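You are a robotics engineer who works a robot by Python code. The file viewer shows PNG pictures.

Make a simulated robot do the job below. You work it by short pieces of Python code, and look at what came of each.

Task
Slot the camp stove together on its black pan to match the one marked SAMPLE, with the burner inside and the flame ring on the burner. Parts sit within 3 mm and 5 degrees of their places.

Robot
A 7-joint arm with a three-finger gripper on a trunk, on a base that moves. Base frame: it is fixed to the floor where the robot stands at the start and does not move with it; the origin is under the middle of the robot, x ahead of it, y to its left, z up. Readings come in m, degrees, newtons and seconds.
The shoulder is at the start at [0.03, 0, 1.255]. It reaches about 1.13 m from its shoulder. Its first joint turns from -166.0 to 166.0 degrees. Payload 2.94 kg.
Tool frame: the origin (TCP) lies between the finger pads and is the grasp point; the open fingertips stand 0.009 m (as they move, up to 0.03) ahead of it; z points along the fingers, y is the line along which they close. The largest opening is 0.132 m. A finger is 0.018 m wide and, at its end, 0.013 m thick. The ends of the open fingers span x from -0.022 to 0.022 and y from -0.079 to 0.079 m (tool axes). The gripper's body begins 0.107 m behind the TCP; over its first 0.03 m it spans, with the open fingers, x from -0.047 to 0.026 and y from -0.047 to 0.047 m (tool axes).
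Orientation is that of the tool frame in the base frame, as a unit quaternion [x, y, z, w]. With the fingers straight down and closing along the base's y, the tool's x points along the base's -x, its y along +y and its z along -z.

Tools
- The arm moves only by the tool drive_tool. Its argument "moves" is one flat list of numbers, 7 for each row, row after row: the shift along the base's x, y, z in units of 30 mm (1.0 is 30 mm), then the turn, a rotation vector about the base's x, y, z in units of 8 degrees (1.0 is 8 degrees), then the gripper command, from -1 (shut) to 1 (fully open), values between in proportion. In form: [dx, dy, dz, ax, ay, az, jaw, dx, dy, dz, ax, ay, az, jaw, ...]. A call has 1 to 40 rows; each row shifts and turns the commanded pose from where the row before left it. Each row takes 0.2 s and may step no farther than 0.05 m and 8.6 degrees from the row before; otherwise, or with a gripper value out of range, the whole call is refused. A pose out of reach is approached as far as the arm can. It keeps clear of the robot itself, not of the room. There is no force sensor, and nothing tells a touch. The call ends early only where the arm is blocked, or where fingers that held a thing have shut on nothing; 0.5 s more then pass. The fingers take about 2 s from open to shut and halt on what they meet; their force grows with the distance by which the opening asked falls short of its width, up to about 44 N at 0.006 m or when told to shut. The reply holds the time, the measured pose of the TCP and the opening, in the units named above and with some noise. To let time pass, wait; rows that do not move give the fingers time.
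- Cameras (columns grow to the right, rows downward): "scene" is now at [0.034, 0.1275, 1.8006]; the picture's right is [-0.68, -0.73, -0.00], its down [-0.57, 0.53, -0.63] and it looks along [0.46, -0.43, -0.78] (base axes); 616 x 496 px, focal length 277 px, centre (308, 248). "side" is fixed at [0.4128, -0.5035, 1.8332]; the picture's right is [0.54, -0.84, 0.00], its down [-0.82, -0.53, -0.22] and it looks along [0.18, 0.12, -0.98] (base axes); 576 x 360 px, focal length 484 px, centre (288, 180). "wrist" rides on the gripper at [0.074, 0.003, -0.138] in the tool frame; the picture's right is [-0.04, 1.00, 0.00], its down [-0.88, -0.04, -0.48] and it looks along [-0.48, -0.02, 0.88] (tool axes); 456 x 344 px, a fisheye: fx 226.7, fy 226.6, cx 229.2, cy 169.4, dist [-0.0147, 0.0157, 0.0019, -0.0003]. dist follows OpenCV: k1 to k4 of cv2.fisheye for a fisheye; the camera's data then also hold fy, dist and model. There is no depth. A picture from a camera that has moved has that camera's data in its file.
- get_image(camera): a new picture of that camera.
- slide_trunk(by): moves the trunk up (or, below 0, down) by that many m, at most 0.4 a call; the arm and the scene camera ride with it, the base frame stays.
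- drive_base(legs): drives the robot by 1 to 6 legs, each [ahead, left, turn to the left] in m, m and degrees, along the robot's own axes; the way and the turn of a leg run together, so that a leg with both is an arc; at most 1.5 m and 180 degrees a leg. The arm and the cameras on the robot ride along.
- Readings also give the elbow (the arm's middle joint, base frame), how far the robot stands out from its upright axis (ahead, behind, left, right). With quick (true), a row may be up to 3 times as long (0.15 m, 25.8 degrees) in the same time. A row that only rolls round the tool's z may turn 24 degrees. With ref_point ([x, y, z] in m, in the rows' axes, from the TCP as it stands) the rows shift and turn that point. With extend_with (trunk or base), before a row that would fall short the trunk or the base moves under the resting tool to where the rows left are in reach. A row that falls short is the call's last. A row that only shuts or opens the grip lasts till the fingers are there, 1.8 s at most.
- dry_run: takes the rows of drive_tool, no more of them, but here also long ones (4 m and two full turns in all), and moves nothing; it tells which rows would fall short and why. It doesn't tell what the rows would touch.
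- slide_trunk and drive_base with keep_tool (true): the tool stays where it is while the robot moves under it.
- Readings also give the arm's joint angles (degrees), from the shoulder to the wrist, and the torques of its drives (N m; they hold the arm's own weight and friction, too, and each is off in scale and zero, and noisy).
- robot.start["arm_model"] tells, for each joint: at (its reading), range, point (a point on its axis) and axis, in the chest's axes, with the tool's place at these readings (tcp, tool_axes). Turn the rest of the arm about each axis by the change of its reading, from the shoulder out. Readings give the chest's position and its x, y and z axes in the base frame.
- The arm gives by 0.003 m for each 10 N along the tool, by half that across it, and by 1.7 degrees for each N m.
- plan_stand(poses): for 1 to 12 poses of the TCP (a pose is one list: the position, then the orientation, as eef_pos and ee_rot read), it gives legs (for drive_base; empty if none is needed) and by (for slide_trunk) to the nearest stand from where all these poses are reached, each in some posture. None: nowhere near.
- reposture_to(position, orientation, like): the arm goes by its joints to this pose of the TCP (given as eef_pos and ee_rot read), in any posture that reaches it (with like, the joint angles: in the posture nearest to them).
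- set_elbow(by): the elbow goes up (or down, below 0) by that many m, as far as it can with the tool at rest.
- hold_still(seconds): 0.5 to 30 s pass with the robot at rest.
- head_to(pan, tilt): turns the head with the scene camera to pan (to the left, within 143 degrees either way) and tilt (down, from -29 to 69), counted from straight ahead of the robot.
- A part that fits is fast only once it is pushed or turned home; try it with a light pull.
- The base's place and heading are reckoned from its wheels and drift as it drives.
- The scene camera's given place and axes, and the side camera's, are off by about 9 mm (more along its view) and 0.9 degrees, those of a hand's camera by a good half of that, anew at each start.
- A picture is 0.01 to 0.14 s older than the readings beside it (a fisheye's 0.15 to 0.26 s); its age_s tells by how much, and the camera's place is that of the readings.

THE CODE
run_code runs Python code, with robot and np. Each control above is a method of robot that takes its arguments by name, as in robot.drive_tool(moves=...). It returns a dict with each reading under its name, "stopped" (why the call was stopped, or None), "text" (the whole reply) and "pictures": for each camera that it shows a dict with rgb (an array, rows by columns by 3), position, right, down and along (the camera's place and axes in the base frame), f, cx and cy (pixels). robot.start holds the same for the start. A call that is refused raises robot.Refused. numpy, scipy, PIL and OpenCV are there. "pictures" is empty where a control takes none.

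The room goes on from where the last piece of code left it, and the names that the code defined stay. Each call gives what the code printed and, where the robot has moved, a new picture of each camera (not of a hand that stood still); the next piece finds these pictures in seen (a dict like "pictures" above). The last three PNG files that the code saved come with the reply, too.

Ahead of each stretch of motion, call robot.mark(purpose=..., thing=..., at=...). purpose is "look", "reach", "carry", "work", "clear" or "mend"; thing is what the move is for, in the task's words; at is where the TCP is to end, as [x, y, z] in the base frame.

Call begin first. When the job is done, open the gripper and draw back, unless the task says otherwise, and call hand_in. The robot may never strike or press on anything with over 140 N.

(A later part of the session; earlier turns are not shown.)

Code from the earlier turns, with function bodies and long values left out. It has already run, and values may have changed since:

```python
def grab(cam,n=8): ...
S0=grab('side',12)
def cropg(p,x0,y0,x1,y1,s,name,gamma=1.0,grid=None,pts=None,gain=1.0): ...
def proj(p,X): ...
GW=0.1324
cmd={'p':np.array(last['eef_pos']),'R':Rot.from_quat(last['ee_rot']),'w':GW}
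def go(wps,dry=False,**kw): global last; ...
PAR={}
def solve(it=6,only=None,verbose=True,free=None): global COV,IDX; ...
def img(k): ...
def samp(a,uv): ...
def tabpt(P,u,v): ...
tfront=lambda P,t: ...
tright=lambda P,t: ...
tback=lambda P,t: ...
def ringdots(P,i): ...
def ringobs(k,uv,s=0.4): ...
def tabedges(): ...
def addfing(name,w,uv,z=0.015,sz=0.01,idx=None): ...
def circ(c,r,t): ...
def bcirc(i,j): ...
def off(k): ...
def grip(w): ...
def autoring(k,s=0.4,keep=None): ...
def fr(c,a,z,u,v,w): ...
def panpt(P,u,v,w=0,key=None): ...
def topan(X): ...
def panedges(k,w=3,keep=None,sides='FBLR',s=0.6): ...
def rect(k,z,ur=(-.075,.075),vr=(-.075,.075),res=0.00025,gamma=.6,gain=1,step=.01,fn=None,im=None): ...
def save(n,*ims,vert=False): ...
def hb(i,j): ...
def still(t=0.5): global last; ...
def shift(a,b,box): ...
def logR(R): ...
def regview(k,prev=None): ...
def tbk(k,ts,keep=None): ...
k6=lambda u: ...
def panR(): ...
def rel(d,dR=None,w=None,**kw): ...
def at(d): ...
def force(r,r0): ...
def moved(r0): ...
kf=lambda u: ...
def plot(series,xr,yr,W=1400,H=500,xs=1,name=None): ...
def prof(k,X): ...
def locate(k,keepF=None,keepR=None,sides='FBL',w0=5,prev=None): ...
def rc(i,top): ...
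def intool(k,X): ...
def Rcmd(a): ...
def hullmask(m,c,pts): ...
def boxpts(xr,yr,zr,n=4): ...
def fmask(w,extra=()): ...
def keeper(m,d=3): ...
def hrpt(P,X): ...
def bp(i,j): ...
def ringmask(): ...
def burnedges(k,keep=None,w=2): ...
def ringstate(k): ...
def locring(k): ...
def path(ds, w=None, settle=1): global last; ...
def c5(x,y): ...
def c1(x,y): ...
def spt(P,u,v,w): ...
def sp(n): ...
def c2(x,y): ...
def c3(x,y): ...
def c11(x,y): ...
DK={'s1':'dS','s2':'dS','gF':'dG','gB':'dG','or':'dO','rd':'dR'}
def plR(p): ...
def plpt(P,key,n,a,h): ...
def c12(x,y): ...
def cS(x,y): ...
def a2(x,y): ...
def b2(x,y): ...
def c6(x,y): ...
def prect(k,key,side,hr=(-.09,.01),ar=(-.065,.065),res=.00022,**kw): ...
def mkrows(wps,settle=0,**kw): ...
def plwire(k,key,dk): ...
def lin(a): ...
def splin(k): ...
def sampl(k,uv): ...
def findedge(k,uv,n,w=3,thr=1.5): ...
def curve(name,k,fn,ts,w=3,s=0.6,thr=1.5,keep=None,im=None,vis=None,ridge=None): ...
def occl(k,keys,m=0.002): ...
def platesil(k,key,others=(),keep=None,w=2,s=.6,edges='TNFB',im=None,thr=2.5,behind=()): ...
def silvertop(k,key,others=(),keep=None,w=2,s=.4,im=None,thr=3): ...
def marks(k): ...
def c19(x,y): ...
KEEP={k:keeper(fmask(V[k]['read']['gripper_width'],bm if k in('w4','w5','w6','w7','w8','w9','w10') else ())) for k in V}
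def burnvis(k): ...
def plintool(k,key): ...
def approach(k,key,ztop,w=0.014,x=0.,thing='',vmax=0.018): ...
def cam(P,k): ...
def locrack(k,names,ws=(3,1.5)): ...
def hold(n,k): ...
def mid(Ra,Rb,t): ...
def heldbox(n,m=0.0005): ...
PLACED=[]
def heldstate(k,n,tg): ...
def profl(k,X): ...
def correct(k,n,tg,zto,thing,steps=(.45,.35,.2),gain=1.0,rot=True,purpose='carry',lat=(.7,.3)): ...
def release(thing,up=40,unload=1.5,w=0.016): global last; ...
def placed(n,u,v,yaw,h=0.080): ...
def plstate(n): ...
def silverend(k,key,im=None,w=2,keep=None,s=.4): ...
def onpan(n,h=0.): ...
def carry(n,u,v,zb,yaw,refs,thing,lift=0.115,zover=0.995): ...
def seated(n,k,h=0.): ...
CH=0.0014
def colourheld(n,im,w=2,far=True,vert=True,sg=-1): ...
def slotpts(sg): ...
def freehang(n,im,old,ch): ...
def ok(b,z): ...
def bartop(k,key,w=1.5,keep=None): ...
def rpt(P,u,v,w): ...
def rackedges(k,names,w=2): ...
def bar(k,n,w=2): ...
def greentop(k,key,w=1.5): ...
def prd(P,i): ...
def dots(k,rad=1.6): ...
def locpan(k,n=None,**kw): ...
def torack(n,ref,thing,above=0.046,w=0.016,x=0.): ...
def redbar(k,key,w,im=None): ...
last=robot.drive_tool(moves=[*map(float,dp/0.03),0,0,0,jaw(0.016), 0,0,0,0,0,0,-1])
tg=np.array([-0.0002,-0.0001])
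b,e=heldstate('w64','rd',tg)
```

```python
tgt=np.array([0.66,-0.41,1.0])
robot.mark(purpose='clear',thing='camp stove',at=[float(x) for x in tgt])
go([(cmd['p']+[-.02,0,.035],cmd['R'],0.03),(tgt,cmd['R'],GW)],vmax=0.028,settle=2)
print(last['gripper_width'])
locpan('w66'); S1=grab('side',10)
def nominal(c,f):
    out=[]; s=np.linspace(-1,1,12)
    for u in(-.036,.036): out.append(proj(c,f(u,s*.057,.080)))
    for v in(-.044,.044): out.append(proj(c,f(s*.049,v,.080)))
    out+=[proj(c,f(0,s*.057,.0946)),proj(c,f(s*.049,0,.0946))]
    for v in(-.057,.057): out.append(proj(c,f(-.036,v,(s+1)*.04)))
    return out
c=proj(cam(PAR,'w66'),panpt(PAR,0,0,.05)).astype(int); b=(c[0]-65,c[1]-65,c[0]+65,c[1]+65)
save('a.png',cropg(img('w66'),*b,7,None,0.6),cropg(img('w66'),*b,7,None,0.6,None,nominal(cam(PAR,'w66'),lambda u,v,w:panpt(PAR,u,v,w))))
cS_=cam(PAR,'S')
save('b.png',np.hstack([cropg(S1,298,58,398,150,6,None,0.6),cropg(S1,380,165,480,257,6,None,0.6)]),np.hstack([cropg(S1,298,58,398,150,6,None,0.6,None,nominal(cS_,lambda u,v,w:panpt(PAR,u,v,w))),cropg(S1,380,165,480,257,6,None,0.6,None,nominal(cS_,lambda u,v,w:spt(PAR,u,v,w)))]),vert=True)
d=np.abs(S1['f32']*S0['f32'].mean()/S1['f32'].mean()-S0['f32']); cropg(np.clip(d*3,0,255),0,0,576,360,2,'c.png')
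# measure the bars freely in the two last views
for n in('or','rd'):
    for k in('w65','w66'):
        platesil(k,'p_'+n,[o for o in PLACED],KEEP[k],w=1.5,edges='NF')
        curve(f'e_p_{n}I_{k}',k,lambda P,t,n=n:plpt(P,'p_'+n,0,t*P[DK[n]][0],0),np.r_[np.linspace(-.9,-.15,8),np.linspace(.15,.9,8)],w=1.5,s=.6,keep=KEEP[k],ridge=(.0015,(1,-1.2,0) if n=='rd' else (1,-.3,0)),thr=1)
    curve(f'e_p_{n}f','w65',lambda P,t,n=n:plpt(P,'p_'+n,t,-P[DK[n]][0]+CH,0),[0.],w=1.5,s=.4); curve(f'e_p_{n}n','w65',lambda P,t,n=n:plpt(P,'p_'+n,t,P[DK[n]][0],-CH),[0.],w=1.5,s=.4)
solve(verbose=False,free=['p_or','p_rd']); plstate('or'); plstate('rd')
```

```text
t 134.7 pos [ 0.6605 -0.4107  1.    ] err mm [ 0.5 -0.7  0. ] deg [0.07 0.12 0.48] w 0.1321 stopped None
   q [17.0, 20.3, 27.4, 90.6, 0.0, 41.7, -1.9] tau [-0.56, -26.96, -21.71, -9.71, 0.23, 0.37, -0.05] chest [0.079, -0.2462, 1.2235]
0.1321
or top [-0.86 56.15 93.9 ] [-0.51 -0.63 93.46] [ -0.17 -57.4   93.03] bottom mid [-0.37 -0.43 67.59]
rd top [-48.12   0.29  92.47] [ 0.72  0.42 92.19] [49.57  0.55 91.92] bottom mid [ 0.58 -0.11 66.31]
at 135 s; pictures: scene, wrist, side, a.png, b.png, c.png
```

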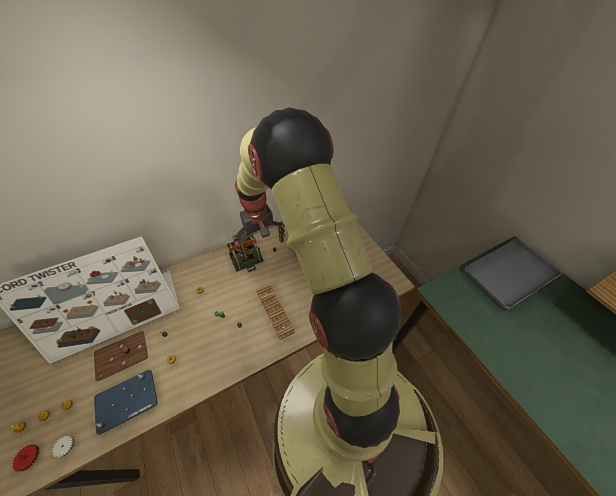

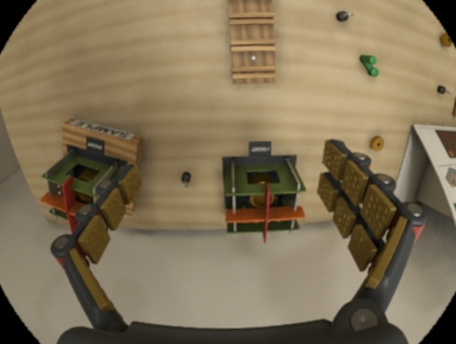

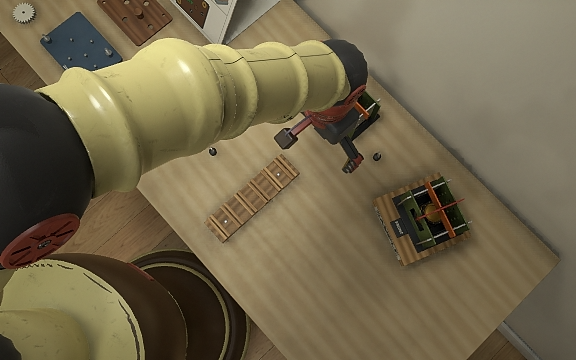

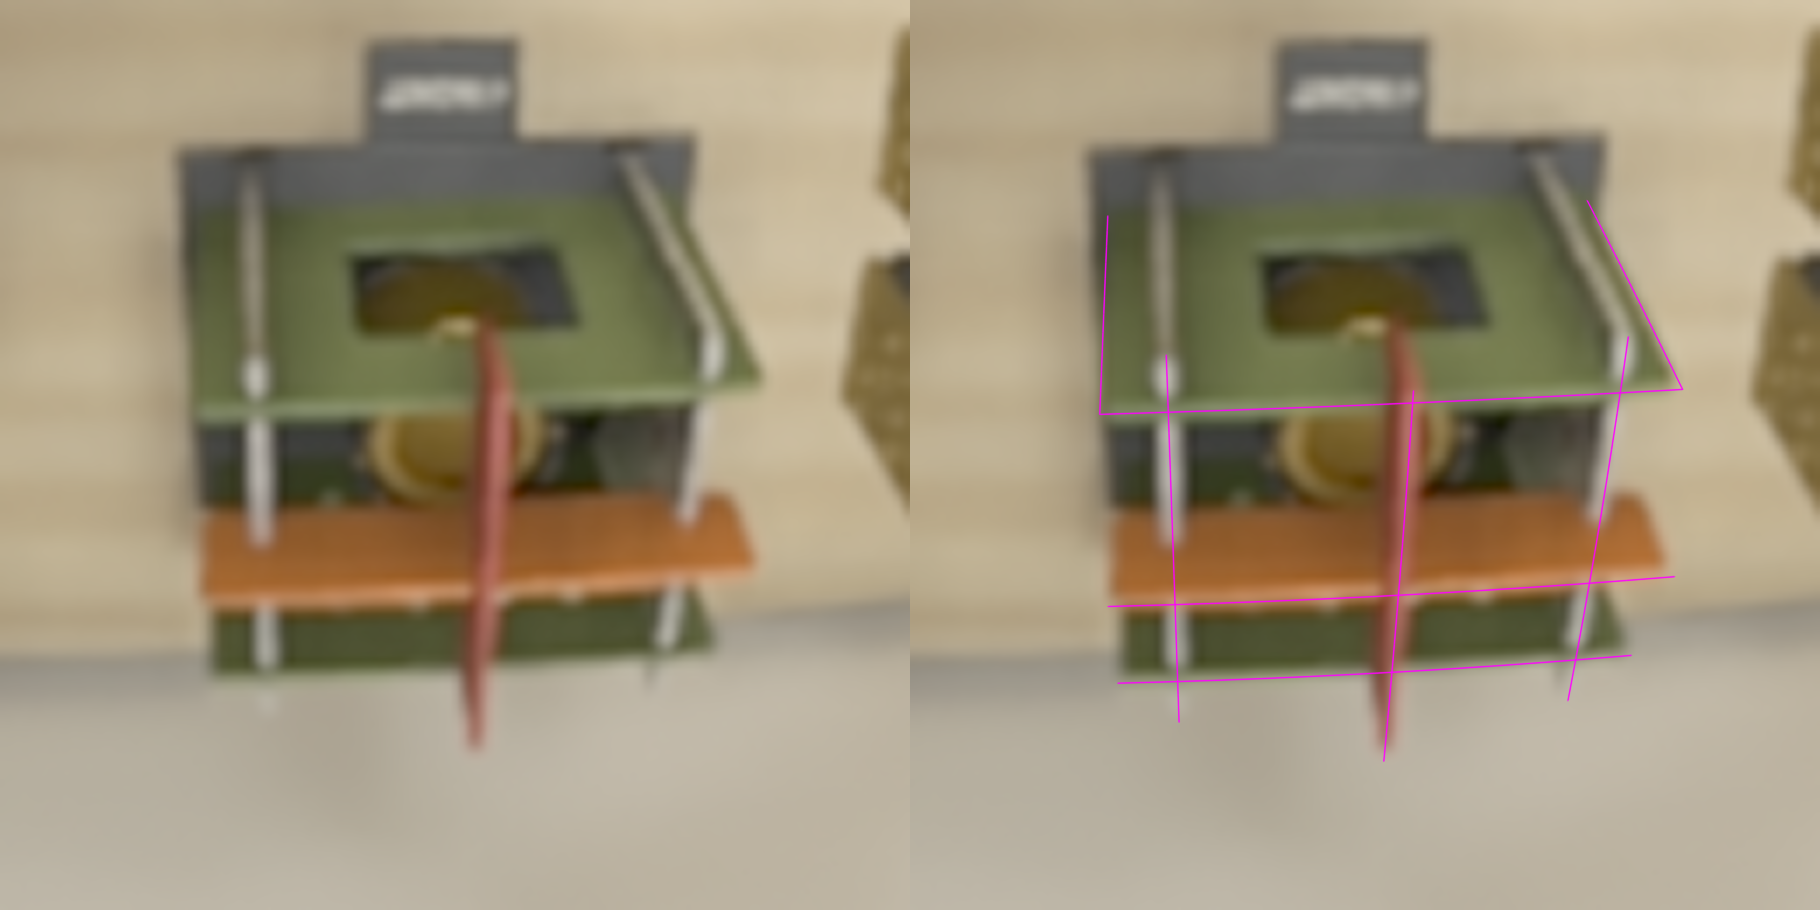

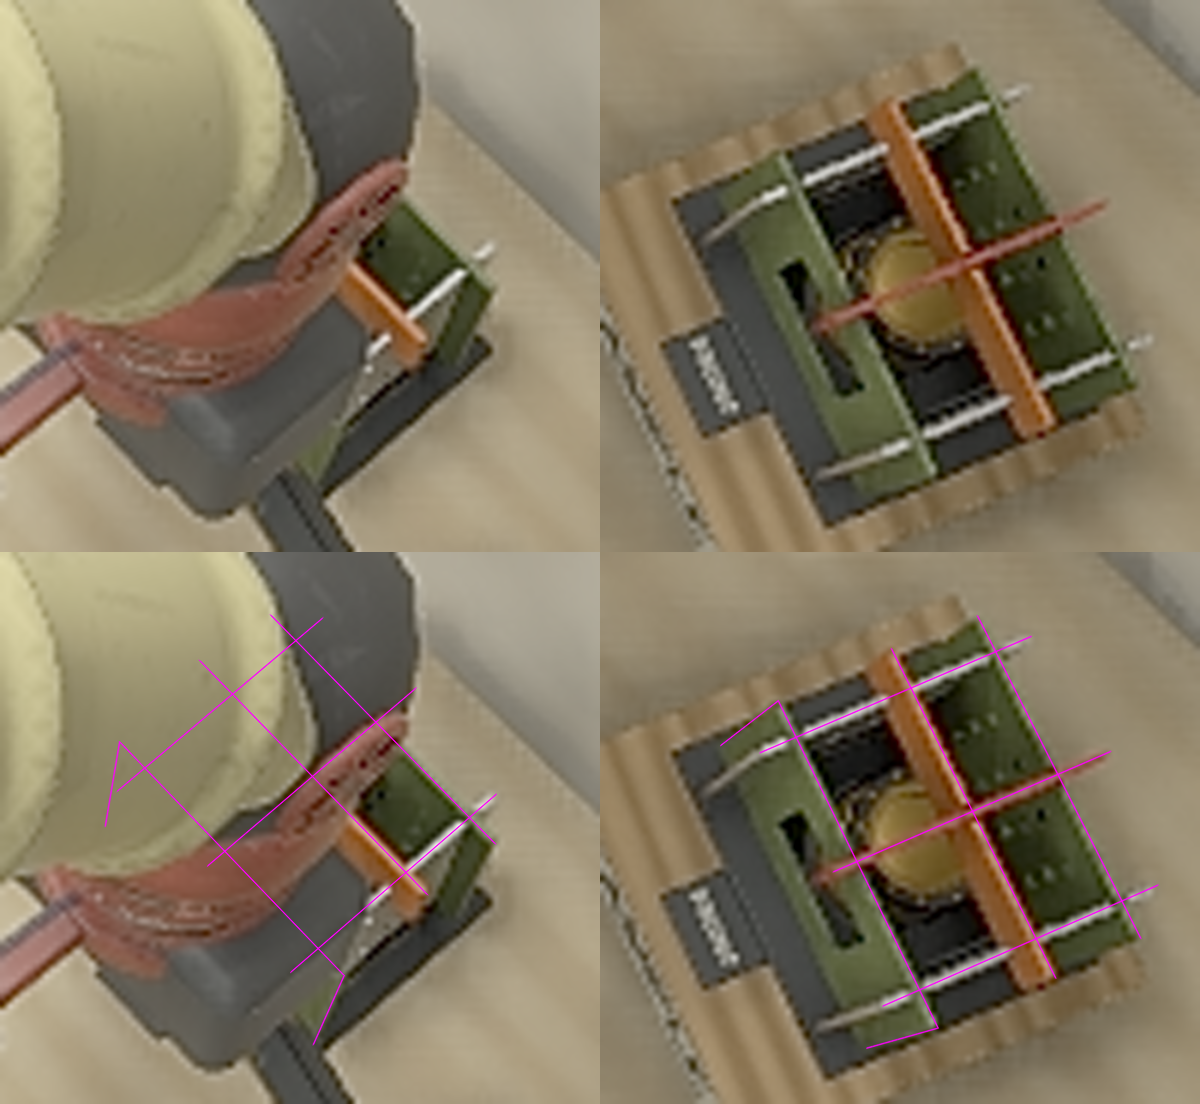

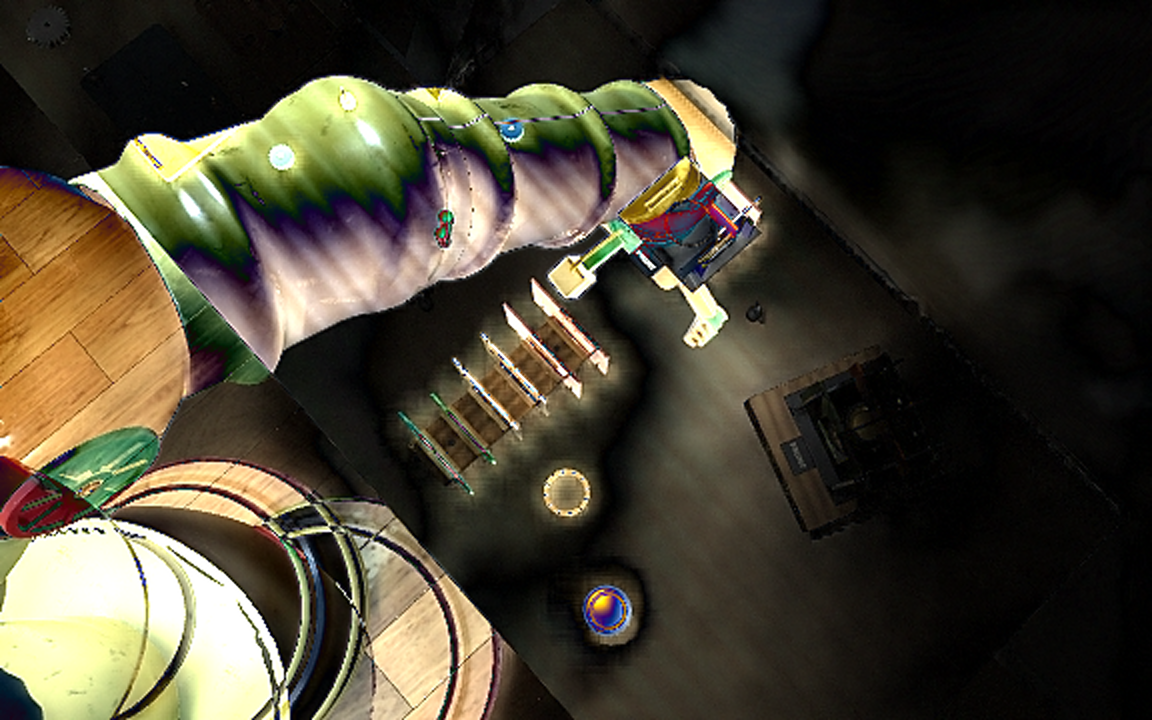

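Request:
hand_in()

```text
Handed in.
```

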